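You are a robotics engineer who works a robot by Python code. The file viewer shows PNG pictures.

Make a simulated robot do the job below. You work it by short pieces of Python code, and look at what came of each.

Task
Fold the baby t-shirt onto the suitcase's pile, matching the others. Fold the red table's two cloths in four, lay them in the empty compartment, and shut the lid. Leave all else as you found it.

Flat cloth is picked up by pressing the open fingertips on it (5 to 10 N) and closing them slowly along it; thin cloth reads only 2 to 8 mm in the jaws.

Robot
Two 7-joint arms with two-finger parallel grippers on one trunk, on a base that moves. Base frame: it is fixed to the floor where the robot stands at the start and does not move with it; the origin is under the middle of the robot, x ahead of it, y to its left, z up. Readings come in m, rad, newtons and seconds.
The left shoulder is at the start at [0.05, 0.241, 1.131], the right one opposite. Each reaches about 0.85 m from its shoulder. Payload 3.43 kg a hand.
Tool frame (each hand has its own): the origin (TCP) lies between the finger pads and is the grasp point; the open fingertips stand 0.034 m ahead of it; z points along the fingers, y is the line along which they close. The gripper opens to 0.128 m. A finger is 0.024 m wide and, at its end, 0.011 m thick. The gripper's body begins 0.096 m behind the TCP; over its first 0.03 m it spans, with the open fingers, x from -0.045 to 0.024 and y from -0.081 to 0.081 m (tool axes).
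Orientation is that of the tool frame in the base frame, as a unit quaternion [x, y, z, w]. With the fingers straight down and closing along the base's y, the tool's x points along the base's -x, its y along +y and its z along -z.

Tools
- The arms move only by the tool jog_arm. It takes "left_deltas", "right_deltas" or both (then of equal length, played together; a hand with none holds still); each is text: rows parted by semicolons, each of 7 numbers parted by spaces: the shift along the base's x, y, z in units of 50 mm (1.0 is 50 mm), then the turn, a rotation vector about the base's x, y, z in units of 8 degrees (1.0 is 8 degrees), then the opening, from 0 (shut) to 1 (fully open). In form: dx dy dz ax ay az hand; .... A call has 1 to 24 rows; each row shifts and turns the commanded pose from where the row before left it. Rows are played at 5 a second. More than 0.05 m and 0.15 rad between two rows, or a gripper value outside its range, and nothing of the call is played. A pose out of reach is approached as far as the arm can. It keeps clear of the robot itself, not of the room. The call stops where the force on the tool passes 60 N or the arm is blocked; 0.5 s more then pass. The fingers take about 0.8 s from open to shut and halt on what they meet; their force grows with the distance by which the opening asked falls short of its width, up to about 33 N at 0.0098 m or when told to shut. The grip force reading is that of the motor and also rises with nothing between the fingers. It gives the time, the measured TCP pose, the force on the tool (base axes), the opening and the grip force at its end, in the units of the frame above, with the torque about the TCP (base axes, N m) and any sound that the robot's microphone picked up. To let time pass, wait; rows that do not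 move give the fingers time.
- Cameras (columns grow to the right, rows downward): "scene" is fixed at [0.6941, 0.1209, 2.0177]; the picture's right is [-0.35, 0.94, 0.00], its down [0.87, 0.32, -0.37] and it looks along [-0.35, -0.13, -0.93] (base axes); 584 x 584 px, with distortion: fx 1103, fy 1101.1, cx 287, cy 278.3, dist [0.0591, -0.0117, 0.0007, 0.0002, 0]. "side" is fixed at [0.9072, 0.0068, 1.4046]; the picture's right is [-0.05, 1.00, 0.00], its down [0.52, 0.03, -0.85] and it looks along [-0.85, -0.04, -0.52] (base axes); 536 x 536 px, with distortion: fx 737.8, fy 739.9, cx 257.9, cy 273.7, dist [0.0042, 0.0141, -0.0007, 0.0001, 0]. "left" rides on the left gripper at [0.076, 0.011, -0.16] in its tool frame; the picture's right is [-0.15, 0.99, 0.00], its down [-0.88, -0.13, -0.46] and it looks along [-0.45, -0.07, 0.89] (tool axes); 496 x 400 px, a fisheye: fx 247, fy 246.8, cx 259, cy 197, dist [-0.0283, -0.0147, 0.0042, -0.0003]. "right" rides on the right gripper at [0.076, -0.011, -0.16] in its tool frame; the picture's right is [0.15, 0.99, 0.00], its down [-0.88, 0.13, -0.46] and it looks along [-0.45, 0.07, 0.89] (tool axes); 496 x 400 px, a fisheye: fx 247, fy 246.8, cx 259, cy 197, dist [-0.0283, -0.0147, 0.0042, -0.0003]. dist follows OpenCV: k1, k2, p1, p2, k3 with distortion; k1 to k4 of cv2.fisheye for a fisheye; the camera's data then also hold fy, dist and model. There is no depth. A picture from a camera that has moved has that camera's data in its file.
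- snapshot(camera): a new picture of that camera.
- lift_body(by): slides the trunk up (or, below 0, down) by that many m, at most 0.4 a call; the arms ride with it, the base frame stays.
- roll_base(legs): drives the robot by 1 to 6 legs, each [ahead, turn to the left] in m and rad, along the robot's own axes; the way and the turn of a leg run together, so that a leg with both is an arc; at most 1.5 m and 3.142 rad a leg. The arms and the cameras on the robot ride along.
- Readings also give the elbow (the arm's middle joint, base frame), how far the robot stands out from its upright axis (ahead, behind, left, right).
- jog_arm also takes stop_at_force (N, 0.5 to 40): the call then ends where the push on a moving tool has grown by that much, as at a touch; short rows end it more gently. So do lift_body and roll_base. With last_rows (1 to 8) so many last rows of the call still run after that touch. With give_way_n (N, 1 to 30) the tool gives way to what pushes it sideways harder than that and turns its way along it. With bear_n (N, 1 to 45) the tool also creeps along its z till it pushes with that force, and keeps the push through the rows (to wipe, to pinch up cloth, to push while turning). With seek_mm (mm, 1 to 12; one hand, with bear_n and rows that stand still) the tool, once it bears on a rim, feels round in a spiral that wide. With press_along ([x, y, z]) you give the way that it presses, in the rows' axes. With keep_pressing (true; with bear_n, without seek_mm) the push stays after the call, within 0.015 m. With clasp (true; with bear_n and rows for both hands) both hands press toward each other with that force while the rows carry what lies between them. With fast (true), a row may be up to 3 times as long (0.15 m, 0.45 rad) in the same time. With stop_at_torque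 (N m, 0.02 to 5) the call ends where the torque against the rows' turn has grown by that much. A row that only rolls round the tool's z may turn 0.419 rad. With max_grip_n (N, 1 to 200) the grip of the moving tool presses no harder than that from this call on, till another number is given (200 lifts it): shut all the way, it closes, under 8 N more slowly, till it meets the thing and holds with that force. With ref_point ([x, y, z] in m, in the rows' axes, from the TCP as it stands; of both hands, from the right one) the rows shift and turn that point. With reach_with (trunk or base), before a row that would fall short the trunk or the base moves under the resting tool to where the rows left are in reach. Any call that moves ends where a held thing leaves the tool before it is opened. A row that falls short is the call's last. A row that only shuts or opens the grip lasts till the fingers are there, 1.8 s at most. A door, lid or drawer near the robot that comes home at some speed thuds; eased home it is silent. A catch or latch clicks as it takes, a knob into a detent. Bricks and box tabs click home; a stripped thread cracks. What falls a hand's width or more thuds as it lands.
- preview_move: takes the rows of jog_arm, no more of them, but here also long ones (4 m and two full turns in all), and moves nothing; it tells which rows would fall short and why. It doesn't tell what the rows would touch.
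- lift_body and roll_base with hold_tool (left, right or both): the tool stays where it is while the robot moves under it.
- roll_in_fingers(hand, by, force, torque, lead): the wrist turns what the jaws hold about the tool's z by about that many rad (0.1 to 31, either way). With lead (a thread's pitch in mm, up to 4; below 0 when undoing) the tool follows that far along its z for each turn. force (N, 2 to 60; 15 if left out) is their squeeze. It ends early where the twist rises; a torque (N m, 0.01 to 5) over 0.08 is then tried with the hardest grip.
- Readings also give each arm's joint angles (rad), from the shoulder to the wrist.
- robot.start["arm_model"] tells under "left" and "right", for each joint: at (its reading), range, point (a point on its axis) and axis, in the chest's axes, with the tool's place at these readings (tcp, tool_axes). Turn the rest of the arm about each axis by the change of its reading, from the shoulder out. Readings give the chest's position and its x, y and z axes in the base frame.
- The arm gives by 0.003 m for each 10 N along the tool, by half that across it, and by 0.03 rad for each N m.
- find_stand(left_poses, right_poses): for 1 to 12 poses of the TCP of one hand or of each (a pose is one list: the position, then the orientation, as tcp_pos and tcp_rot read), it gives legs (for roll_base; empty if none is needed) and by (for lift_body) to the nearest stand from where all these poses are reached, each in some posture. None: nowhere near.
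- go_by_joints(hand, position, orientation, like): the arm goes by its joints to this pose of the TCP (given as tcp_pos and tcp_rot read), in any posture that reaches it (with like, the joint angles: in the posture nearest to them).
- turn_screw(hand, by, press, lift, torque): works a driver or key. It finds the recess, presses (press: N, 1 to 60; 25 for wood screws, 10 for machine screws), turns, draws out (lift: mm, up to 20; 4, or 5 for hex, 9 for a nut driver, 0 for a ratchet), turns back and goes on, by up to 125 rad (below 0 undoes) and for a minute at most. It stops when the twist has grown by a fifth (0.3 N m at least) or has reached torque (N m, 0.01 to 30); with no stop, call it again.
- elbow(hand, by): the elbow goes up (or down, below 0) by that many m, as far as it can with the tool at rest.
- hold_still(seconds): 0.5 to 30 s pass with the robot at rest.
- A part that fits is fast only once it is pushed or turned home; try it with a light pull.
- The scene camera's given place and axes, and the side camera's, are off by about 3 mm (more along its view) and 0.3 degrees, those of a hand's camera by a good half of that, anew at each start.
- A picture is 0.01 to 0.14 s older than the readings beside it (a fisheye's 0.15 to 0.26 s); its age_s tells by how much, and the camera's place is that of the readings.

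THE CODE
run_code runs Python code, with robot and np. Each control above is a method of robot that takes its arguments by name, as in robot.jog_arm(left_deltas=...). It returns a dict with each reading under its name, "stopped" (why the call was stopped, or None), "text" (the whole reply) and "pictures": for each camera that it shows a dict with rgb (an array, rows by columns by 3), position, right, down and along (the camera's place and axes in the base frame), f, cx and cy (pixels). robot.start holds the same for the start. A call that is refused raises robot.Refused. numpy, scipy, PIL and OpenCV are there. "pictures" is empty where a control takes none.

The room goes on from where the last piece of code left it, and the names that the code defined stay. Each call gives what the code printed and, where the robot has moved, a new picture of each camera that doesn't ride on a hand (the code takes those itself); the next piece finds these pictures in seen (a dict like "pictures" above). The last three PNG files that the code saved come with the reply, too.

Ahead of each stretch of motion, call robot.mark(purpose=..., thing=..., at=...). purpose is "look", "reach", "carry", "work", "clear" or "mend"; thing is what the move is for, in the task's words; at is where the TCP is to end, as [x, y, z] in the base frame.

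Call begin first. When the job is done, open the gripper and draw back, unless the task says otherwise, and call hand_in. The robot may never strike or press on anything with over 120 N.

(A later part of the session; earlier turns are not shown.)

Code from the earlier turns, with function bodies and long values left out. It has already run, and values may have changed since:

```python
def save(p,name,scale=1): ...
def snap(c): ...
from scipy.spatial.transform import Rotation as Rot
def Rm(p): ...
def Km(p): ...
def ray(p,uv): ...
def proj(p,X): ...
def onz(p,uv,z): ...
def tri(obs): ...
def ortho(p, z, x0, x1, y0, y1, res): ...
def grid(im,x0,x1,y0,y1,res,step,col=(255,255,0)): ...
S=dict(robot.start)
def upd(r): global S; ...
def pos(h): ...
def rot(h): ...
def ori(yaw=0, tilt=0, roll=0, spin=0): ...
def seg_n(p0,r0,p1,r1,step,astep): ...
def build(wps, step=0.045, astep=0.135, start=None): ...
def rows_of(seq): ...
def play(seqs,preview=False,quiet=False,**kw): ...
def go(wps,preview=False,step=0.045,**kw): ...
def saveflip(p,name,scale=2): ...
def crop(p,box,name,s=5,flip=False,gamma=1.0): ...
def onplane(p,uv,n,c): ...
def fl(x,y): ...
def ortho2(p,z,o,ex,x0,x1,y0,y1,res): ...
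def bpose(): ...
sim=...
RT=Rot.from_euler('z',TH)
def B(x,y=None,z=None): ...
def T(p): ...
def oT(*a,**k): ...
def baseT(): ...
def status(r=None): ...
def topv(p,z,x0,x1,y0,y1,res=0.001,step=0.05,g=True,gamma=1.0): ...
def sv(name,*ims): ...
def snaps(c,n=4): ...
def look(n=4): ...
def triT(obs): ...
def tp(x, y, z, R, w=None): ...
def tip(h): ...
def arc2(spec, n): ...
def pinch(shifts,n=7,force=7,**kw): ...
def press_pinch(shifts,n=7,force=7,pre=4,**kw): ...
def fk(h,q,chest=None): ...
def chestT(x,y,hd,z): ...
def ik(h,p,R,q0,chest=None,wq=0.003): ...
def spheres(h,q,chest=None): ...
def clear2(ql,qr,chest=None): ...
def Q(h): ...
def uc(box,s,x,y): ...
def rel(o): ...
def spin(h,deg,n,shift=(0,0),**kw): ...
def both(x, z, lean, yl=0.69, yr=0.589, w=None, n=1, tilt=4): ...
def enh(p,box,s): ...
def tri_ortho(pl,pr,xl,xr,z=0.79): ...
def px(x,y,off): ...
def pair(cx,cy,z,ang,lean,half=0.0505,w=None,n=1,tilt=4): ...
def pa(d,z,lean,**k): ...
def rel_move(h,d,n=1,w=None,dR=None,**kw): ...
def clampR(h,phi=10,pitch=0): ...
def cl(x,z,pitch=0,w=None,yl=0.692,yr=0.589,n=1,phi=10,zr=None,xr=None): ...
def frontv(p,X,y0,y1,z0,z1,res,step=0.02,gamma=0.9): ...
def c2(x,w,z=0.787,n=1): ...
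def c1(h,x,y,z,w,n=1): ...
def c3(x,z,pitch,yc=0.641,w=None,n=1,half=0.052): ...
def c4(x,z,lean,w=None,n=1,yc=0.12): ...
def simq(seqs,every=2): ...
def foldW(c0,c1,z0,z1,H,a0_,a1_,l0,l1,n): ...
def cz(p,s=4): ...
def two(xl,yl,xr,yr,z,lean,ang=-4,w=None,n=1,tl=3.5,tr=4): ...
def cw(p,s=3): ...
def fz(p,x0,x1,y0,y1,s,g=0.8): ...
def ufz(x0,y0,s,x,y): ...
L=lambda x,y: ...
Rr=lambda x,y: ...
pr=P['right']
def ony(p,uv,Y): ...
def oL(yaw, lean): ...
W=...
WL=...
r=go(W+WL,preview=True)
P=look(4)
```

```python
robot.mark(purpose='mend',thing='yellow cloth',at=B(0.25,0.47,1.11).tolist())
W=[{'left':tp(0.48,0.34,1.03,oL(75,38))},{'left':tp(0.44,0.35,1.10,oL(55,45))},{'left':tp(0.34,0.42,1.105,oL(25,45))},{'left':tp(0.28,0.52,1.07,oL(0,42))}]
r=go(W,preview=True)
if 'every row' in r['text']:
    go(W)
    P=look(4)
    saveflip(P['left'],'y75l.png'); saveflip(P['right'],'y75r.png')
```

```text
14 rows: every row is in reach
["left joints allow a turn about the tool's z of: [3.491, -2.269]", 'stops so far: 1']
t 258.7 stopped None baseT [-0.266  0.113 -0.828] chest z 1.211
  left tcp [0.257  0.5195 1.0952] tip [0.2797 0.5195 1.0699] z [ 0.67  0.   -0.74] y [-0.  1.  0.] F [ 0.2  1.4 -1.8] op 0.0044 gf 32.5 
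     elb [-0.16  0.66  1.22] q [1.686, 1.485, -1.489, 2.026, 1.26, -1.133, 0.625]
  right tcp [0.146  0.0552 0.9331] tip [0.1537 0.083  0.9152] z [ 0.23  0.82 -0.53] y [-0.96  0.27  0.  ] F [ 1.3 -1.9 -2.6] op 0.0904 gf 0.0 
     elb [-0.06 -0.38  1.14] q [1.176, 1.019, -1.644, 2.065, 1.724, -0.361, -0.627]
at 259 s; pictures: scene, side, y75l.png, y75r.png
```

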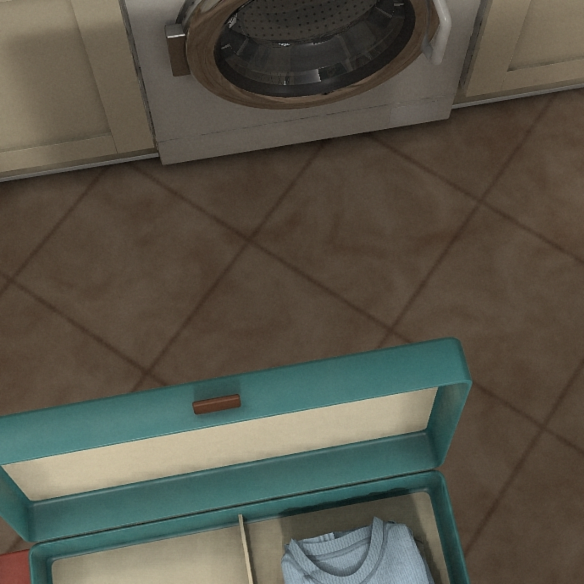

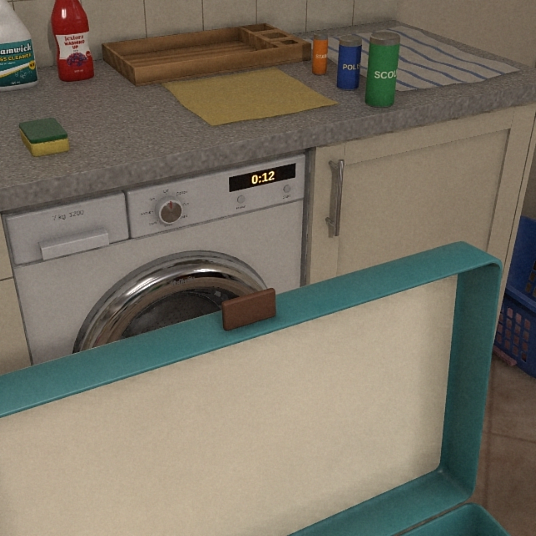

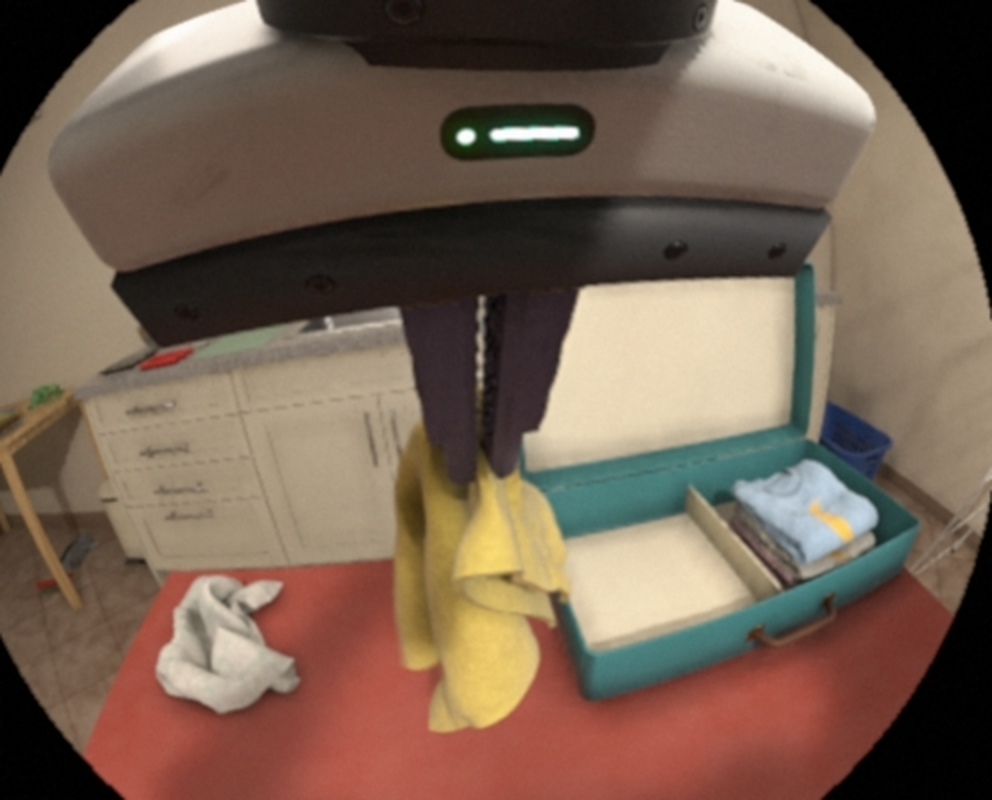

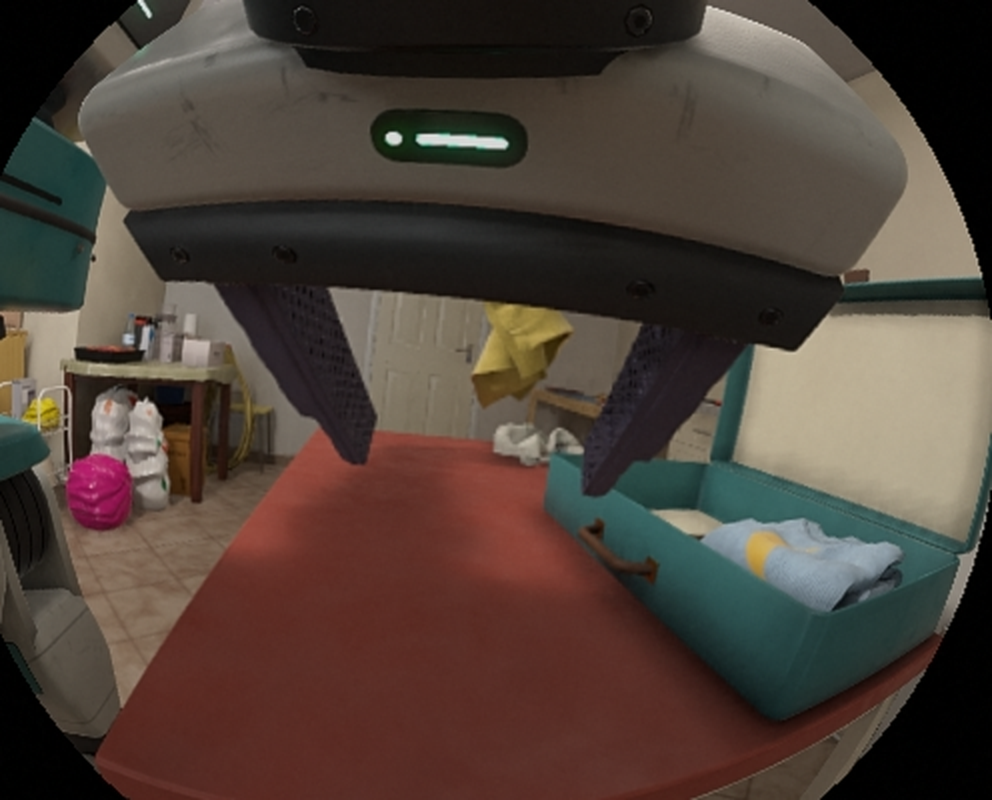

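```python
P=look(8); P75=P
sv('y76l.png',fz(P['left'],180,300,195,375,6,0.9),fz(P['right'],220,300,140,212,10,0.8)[:720].repeat(1,0) if False else np.pad(fz(P['right'],225,297,140,212,10,0.8),((0,360),(0,0),(0,0))))
sv('g76.png',fz(P['left'],65,165,275,370,9,1.3))
```

```text
at 261 s; pictures: y76l.png, g76.png
```

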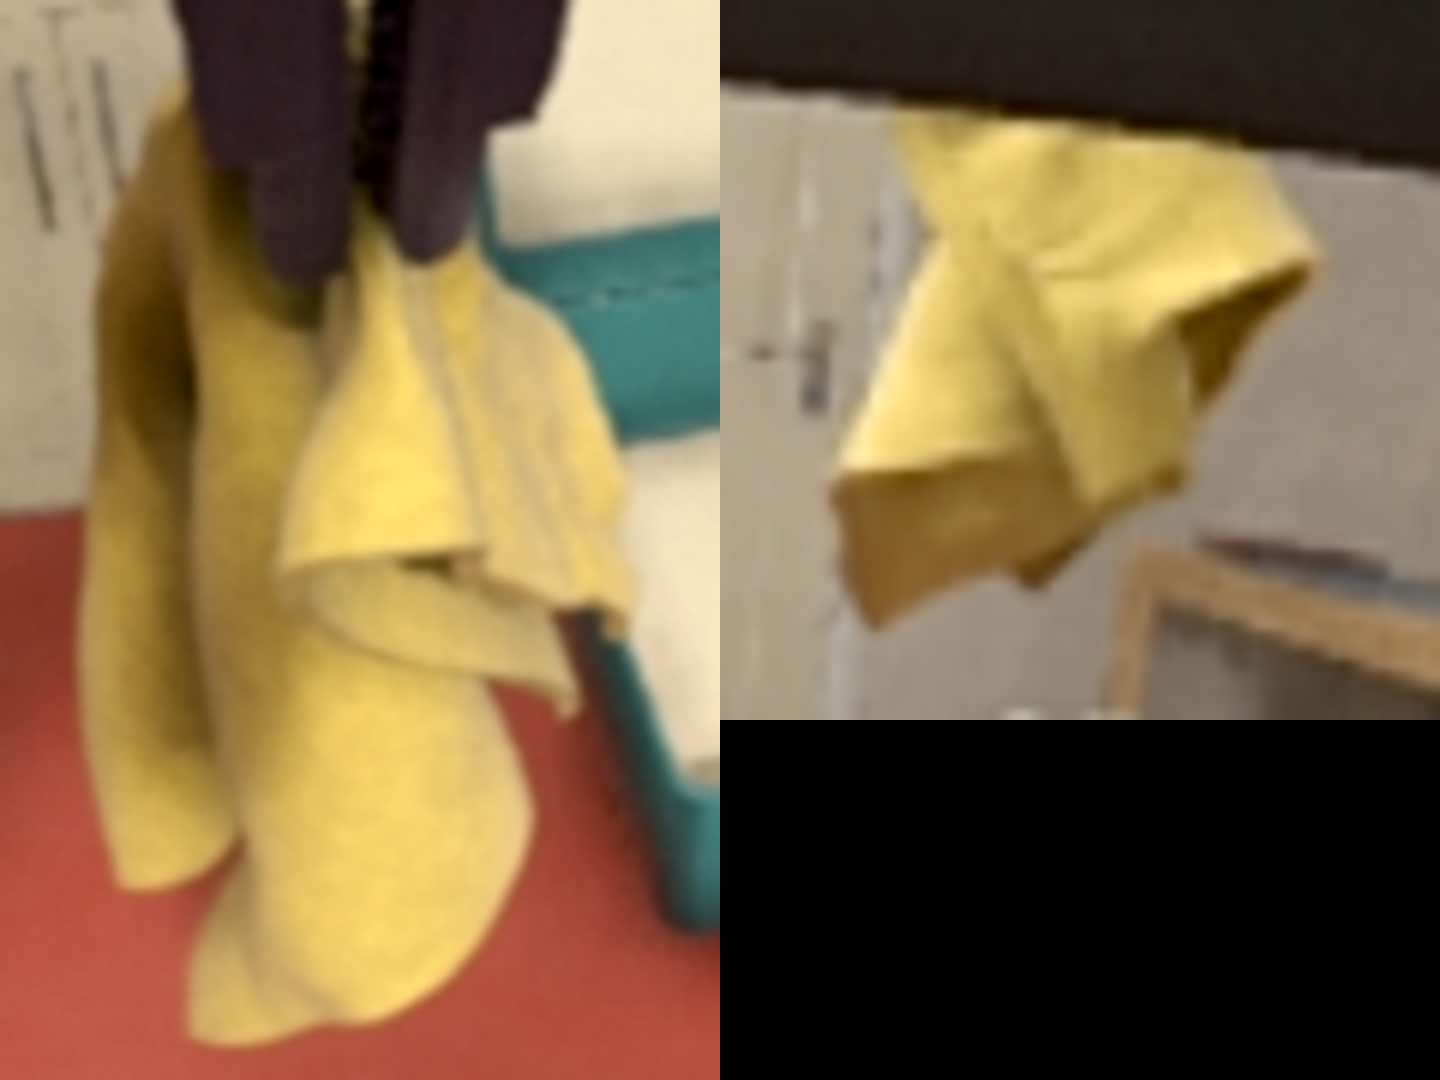

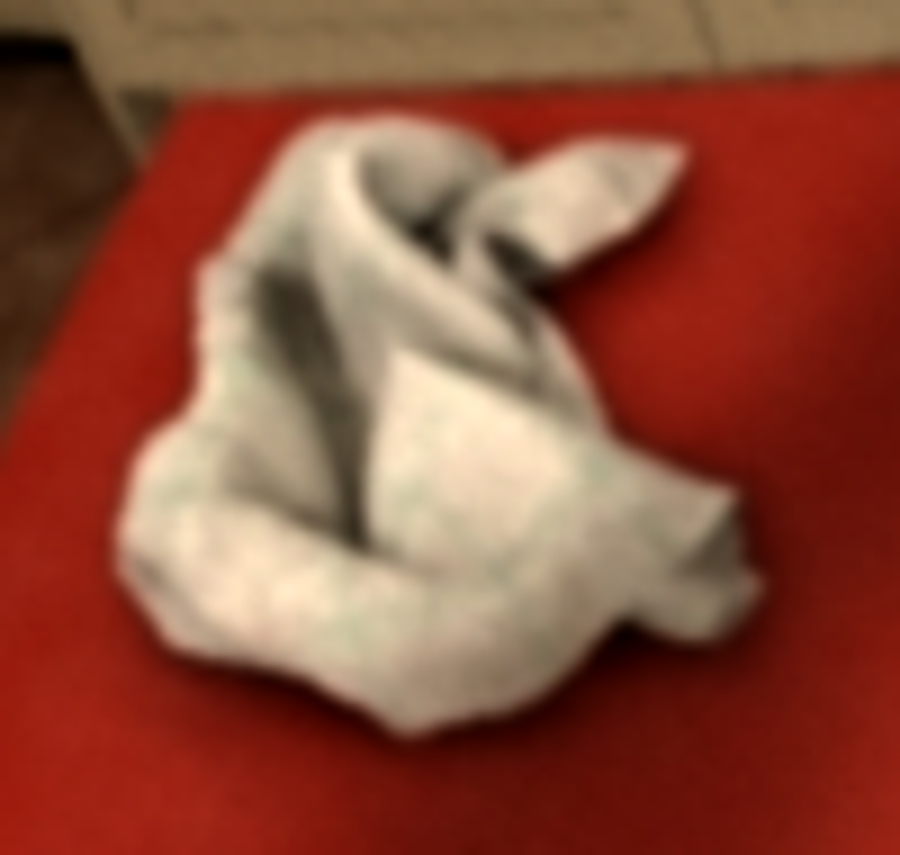

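```python
print([ony(P['right'],ufz(225,140,10,878-720,630),Y) for Y in (0.50,0.55)], triT([(P['left'],ufz(180,195,6,195,1030)),(P['right'],ufz(225,140,10,158,628))]))
robot.mark(purpose='mend',thing='yellow cloth',at=B(0.07,0.58,0.84).tolist())
W=[{'left':tp(0.385,0.57,1.0,oL(0,35))},{'left':tp(0.37,0.575,0.955,oL(0,30)),'n':2},{'left':tp(0.30,0.58,0.91,oL(0,24)),'n':3},{'left':tp(0.20,0.58,0.87,oL(0,16)),'n':3},{'left':tp(0.115,0.58,0.835,oL(0,10)),'n':3},{'left':tp(0.075,0.58,0.815,oL(0,6)),'n':2}]
r=go(W,preview=True)
if 'every row' in r['text']:
    go(W)
    P=look(4)
    saveflip(P['left'],'y77l.png'); sv('y77r.png',fz(P['right'],150,300,160,260,7,0.8))
```

```text
[array([0.246, 0.5  , 0.897]), array([0.258, 0.55 , 0.892])] (array([0.2602, 0.5706, 0.8901]), [[-0.0, 1.5], [0.7, -0.3]])
17 rows: every row is in reach
["left joints allow a turn about the tool's z of: [3.316, -2.443]", 'stops so far: 1']
t 265.0 stopped None baseT [-0.266  0.113 -0.828] chest z 1.2123
  left tcp [0.0714 0.58   0.8483] tip [0.075  0.58   0.8145] z [ 0.11 -0.   -0.99] y [-0.  1. -0.] F [0.7 0.  0.7] op 0.0044 gf 32.4 
     elb [-0.21  0.66  1.21] q [1.236, 1.651, -1.7, 1.988, 1.349, -1.042, 0.415]
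  right tcp [0.1459 0.0554 0.9333] tip [0.1536 0.0832 0.9154] z [ 0.23  0.82 -0.53] y [-0.96  0.27  0.  ] F [ 1.4 -1.4 -1.4] op 0.0904 gf 0.0 
     elb [-0.06 -0.38  1.14] q [1.175, 1.018, -1.644, 2.061, 1.726, -0.36, -0.63]
at 265 s; pictures: scene, side, y77l.png, y77r.png
```

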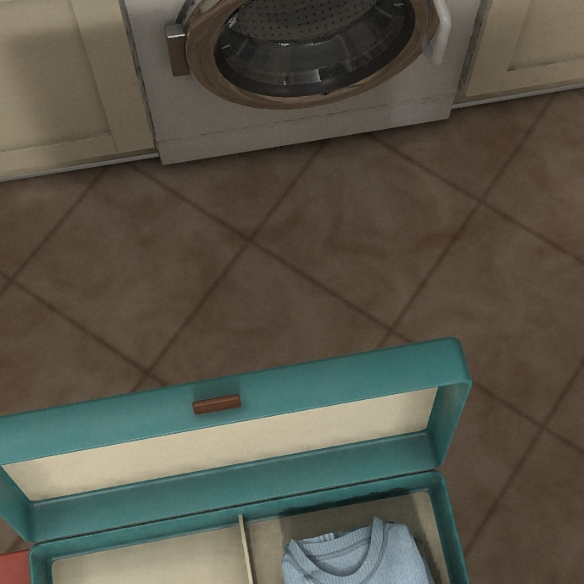

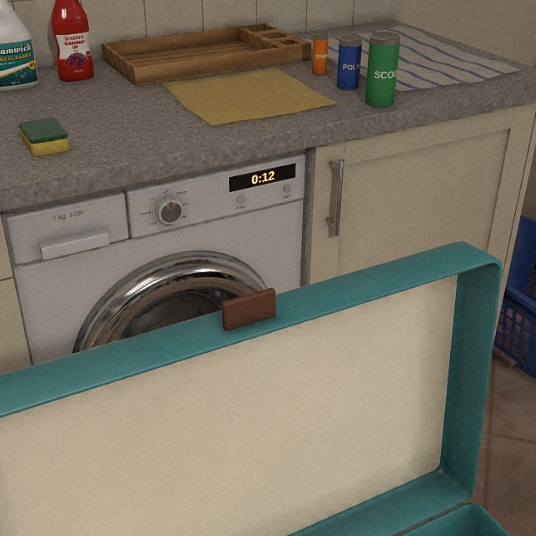

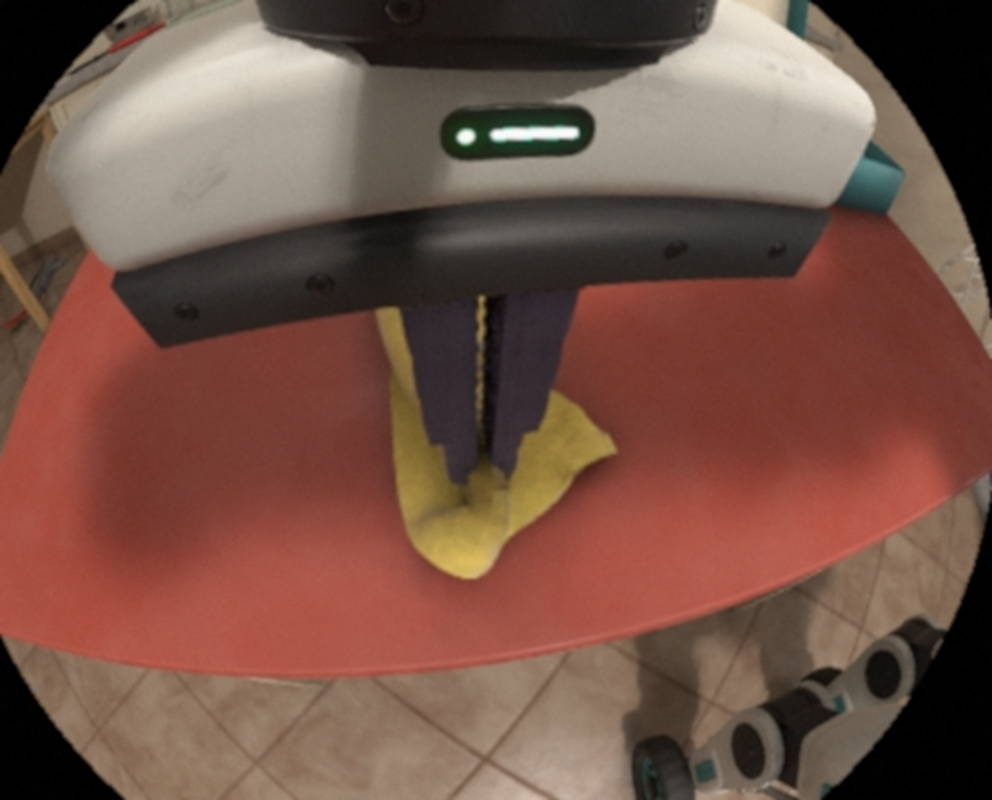

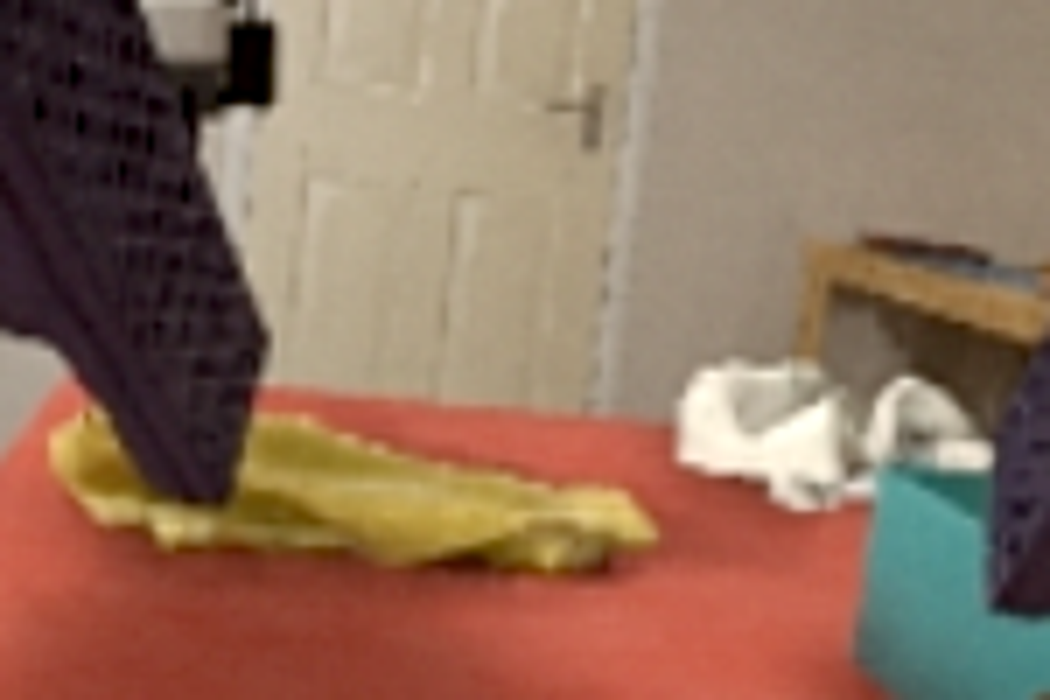

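```python
status()
robot.mark(purpose='clear',thing='yellow cloth',at=B(0.13,0.58,0.98).tolist())
W=[{'left':tp(0.073,0.58,0.808,oL(0,6),0.0),'n':1},{'left':tp(0.073,0.58,0.812,oL(0,6),0.04),'n':2},{'left':tp(0.09,0.58,0.88,oL(0,14),0.08),'n':2},{'left':tp(0.15,0.58,0.96,oL(0,28),0.10),'n':3}]
go(W)
P=look(6); P78=P
saveflip(P['left'],'y78l.png')
sv('y78t.png',topv(P['left'],0.79,-0.02,0.40,0.40,0.76,0.0005,0.02,gamma=0.9))
sv('y78r.png',fz(P['right'],150,300,160,260,7,0.8))
```

```text
t 265.0 stopped None baseT [-0.266  0.113 -0.828] chest z 1.2123
  left tcp [0.0714 0.58   0.8483] tip [0.075  0.58   0.8145] z [ 0.11 -0.   -0.99] y [-0.  1. -0.] F [0.7 0.  0.7] op 0.0044 gf 32.4 
     elb [-0.21  0.66  1.21] q [1.236, 1.651, -1.7, 1.988, 1.349, -1.042, 0.415]
  right tcp [0.1459 0.0554 0.9333] tip [0.1536 0.0832 0.9154] z [ 0.23  0.82 -0.53] y [-0.96  0.27  0.  ] F [ 1.4 -1.4 -1.4] op 0.0904 gf 0.0 
     elb [-0.06 -0.38  1.14] q [1.175, 1.018, -1.644, 2.061, 1.726, -0.36, -0.63]
["left joints allow a turn about the tool's z of: [3.316, -2.618]", 'stops so far: 1']
t 267.1 stopped None baseT [-0.266  0.113 -0.828] chest z 1.2122
  left tcp [0.1345 0.5806 0.9905] tip [0.1505 0.5807 0.9605] z [ 0.47  0.   -0.88] y [0. 1. 0.] F [ 0.7  1.2 -0.4] op 0.1003 gf 0.1 
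     elb [-0.26  0.66  1.22] q [1.415, 1.829, -1.492, 2.149, 1.381, -1.033, 0.393]
  right tcp [0.1459 0.0554 0.9332] tip [0.1536 0.0832 0.9153] z [ 0.23  0.82 -0.53] y [-0.96  0.27  0.  ] F [ 1.6 -1.3 -1.5] op 0.0904 gf 0.0 
     elb [-0.06 -0.38  1.14] q [1.175, 1.018, -1.644, 2.061, 1.726, -0.36, -0.63]
at 267 s; pictures: scene, side, y78l.png, y78t.png, y78r.png
```

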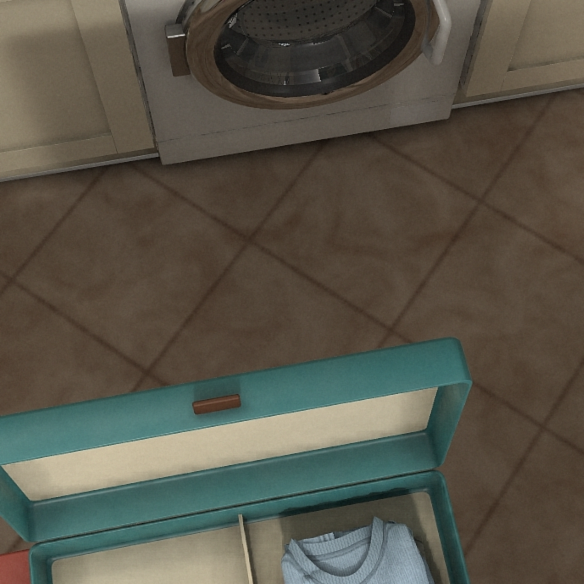

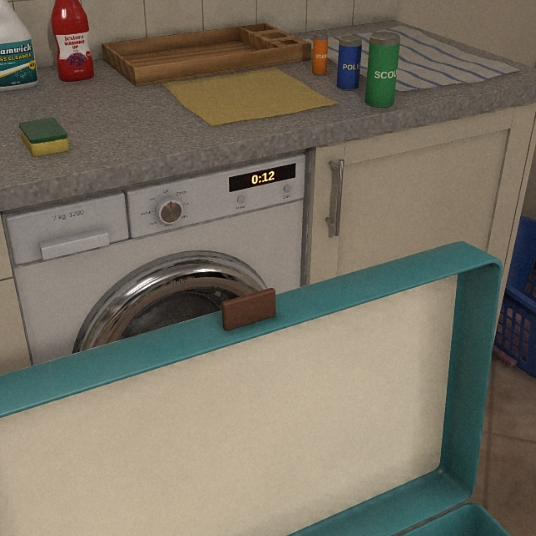

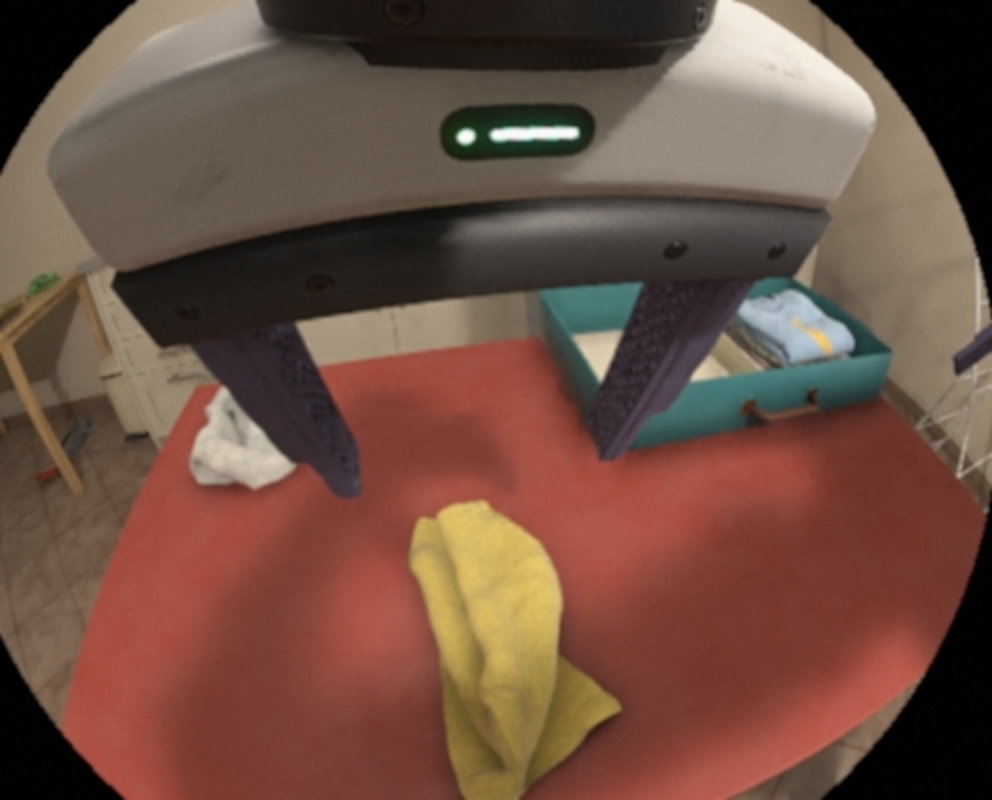

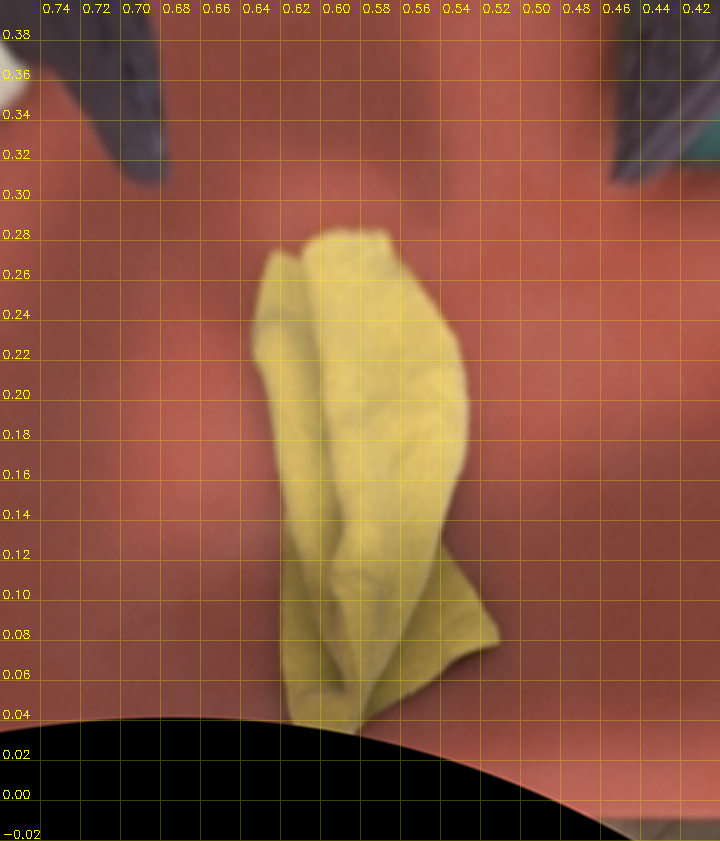

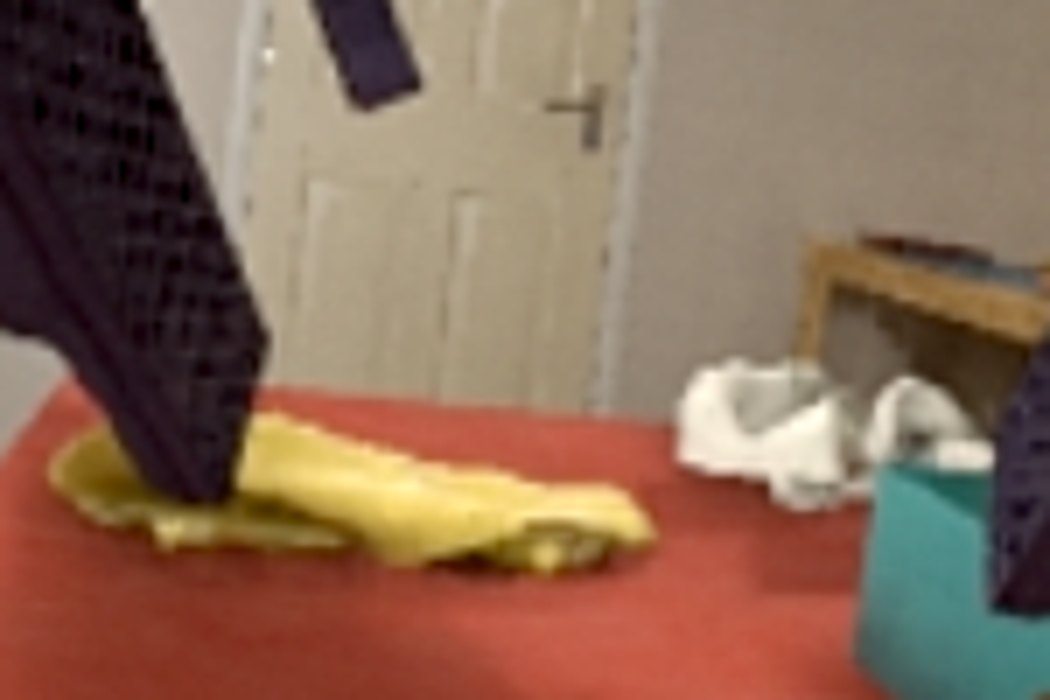

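```python
print(S['stands out'])
from scipy.optimize import fsolve
def legs_of(v): return [[-0.14,float(v[0])],[float(v[1]),0.0],[0.10,float(v[2])]]
goal=np.array([-0.268,0.60,0.0])
def err(v):
    e=np.array(sim(baseT(),legs_of(v))); e=e[-1] if e.ndim>1 else e
    return e-goal
v=fsolve(err,[1.55,0.5,-1.55]); print(legs_of(v),err(v))
W=[{'left':tp(0.15,0.245,0.96,oT(-60,22),0.05),'right':tp(0.075,-0.04,0.92,oT(62,25),0.05),'n':8}]
print(simq(build(W))); r=go(W,preview=True)
```

```text
[0.48, 0.28, 0.6, 0.56]
[[-0.14, 1.5377273301222574], [0.5122393541957088, 0.0], [0.1, -1.5232679155938078]] [-0.  0.  0.]
[(1, 0.421, np.float64(0.0)), (3, 0.387, np.float64(0.0)), (5, 0.345, np.float64(0.0)), (7, 0.296, np.float64(0.0)), (8, 0.272, np.float64(0.0))]
8 rows: every row is in reach
at 267 s; pictures: scene, side
```

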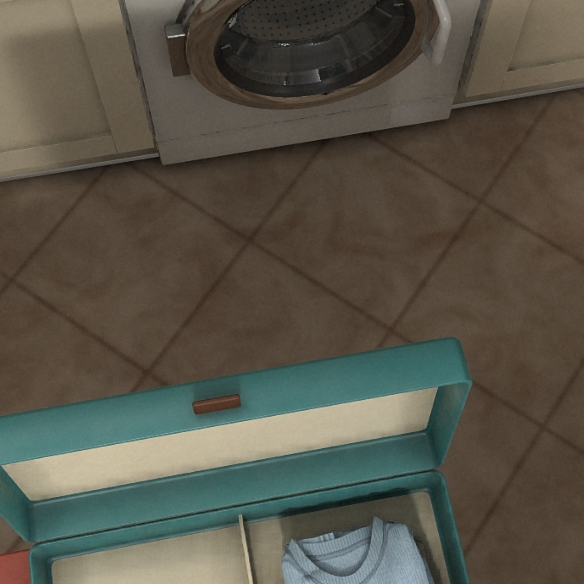

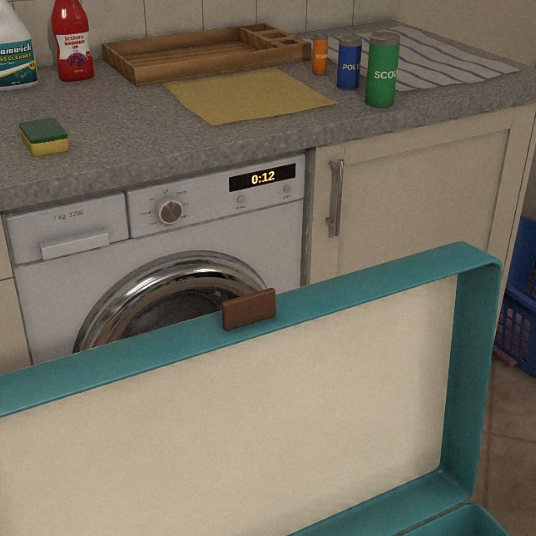

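```python
robot.mark(purpose='mend',thing='yellow cloth',at=B(0.07,0.44,0.95).tolist())
go(W,quiet=True)
r=upd(robot.roll_base(legs=legs_of(v))); print(r['stopped']); status()
P=look(6); P79=P
saveflip(P['left'],'y79l.png'); saveflip(P['right'],'y79r.png')
sv('y79t.png',topv(P['left'],0.79,-0.02,0.32,0.46,0.70,0.0005,0.02,gamma=0.9),topv(P['right'],0.79,-0.02,0.32,0.46,0.70,0.0005,0.02,gamma=0.8))
```

```text
["left joints allow a turn about the tool's z of: [3.142, -2.793]", "right joints allow a turn about the tool's z of: [2.793, -3.142]", 'stops so far: 1']
None
t 279.8 stopped None baseT [-0.238  0.589 -4.152] chest z 1.2131
  left tcp [0.1775 0.7089 0.9912] tip [0.1832 0.6974 0.9597] z [ 0.17 -0.34 -0.93] y [ 0.89  0.45 -0.  ] F [ 1.5 -1.2  0.1] op 0.0503 gf 0.1 
     elb [0.03 1.07 1.2 ] q [1.477, 1.019, -1.475, 2.204, 1.48, -1.23, 0.161]
  right tcp [0.0842 0.405  0.951 ] tip [0.0917 0.4173 0.9202] z [ 0.22  0.36 -0.91] y [-0.85  0.52 -0.  ] F [-0.2  0.1 -1.7] op 0.0504 gf 0.1 
     elb [-0.1   0.05  1.2 ] q [1.484, 1.218, -1.689, 2.447, 1.326, -1.035, 0.162]
at 280 s; pictures: scene, side, y79l.png, y79r.png, y79t.png
```

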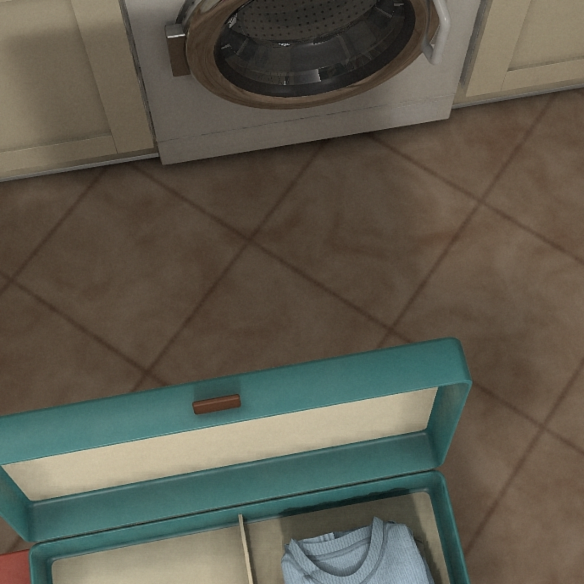

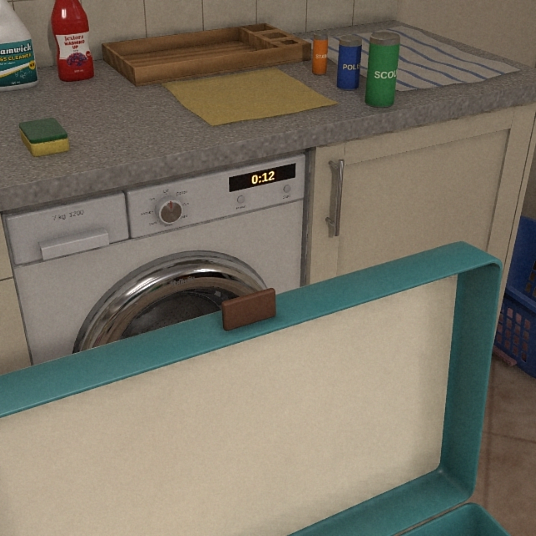

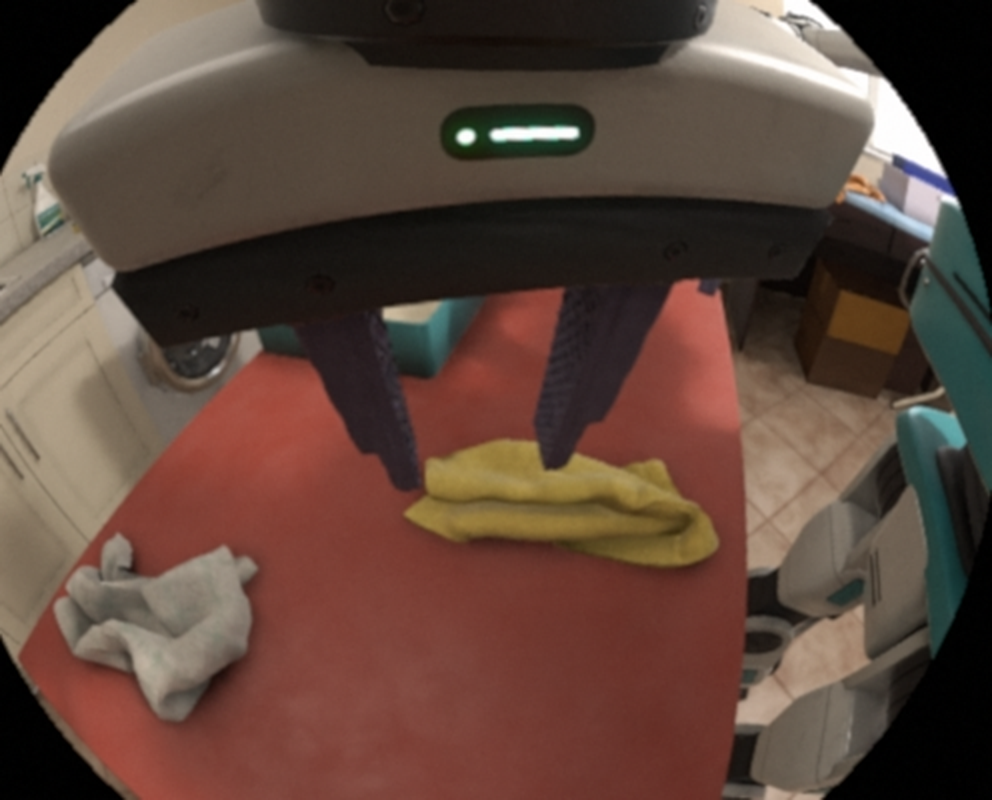

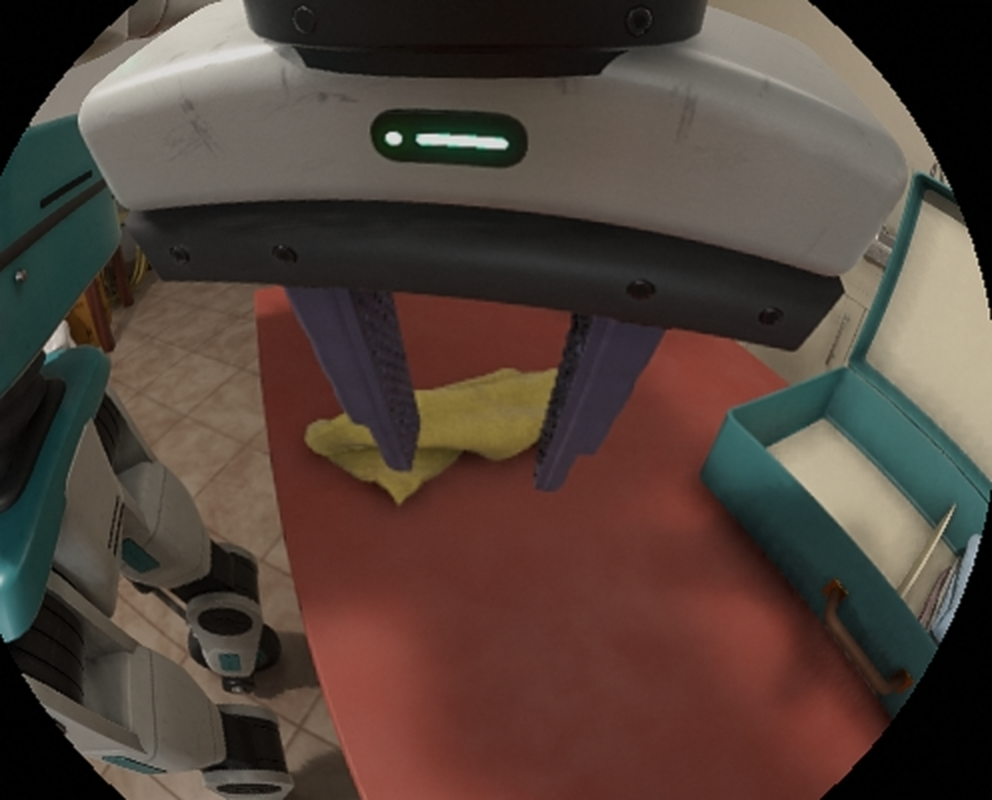

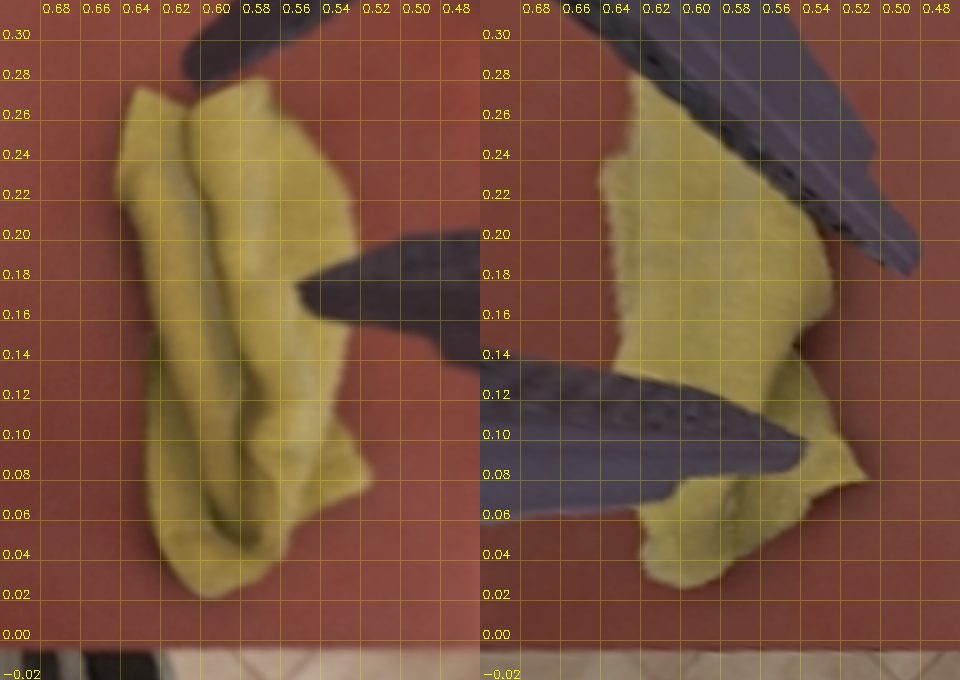

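```python
sv('y80r.png',fz(P['right'],145,295,175,260,8,0.8)); sv('y80l.png',fz(P['left'],195,370,210,295,7,0.9))
```

```text
at 280 s; pictures: y80r.png, y80l.png
```

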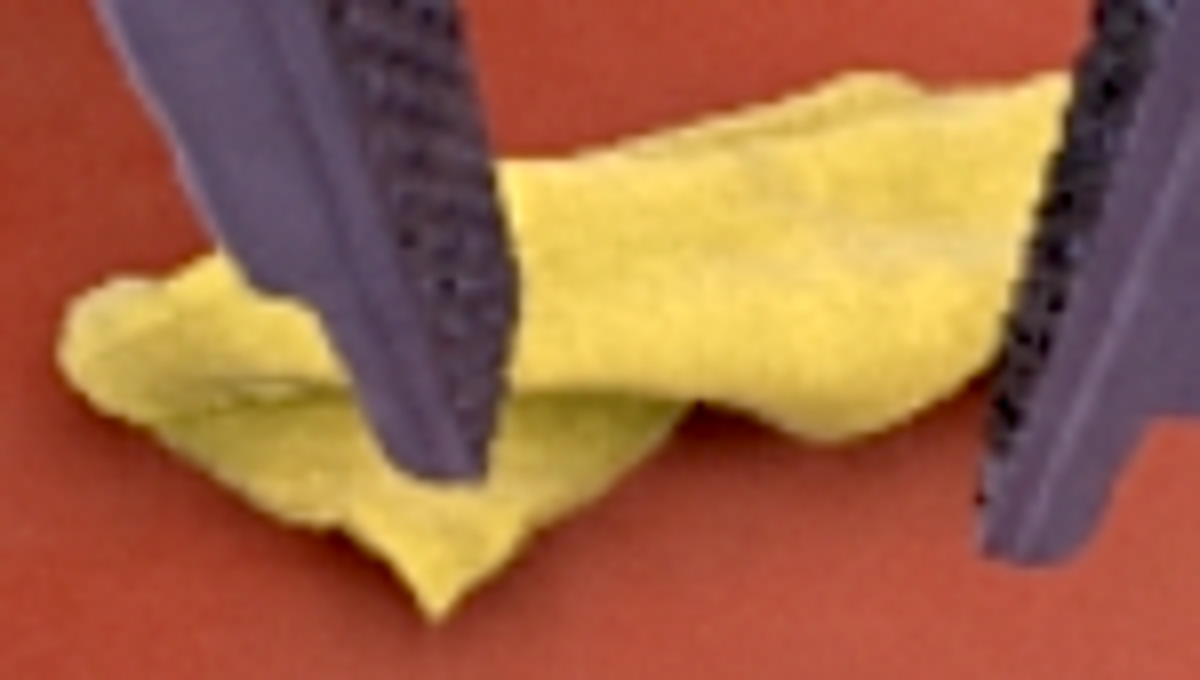

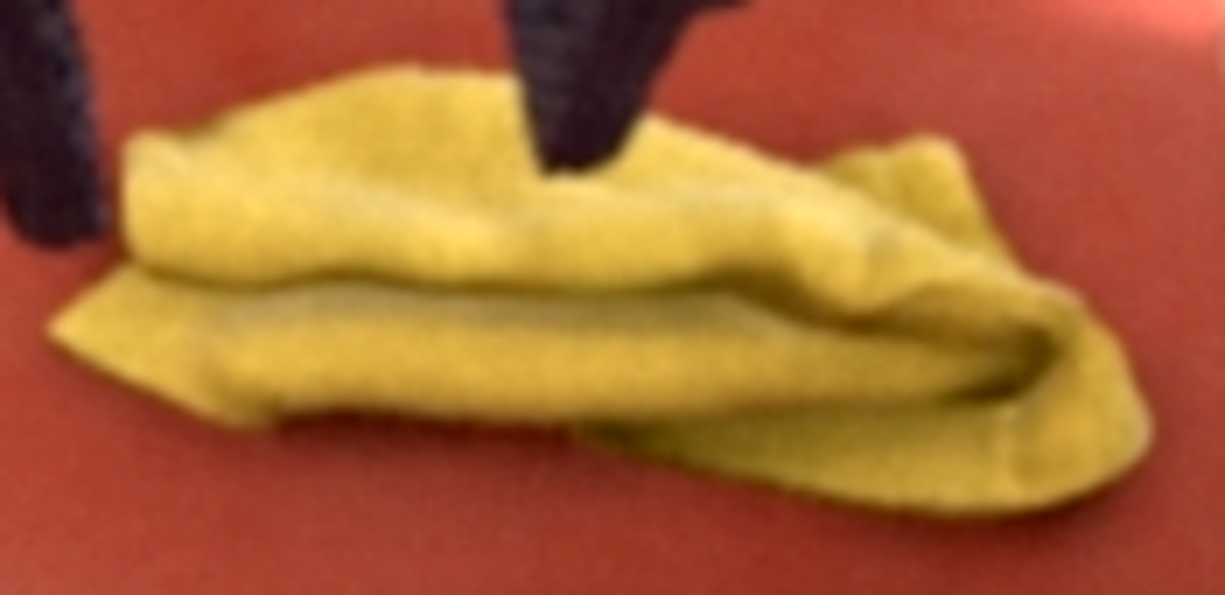

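```python
robot.mark(purpose='mend',thing='yellow cloth',at=B(0.256,0.622,0.86).tolist())
W=[{'left':tp(0.24,0.65,0.88,oT(-90,8),0.03),'right':tp(0.088,0.50,0.865,oT(42,10),0.03),'n':4},{'left':tp(0.256,0.624,0.832,oT(-103,3),0.026),'right':tp(0.086,0.53,0.828,oT(31,3),0.03),'n':3}]
print(simq(build(W))); r=go(W,preview=True)
if 'every row' in r['text']:
    go(W)
    P=look(6); P81=P
    sv('y81c.png',fz(P['left'],170,320,150,300,5,0.9),fz(P['right'],165,315,150,300,5,0.8))
    sv('y81t.png',topv(P['left'],0.785,0.19,0.31,0.56,0.68,0.0002,0.01,gamma=0.9),topv(P['right'],0.785,0.03,0.15,0.48,0.60,0.0002,0.01,gamma=0.8))
```

```text
[(1, 0.244, np.float64(0.0)), (3, 0.176, np.float64(0.0)), (5, 0.124, np.float64(0.0)), (7, 0.091, np.float64(0.0)), (7, 0.091, np.float64(0.0))]
7 rows: every row is in reach
["left joints allow a turn about the tool's z of: [2.269, -3.665]", "right joints allow a turn about the tool's z of: [2.269, -4.189]", 'stops so far: 1']
t 281.7 stopped None baseT [-0.238  0.589 -4.152] chest z 1.2126
  left tcp [0.2568 0.626  0.8663] tip [0.2563 0.6242 0.8323] z [-0.01 -0.05 -1.  ] y [ 0.97 -0.23 -0.  ] F [ 1.6  0.1 -1. ] op 0.0256 gf 0.0 
     elb [0.13 0.9  1.16] q [1.395, 0.377, -1.669, 1.447, 1.461, -1.347, -0.644]
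  right tcp [0.0843 0.529  0.8618] tip [0.0858 0.5298 0.8278] z [ 0.04  0.03 -1.  ] y [-0.52  0.86 -0.  ] F [ 2.7 -1.5 -0.2] op 0.0304 gf 0.0 
     elb [0.07 0.22 1.14] q [1.337, 0.393, -1.742, 2.049, 1.211, -1.421, 1.084]
at 282 s; pictures: scene, side, y81c.png, y81t.png
```

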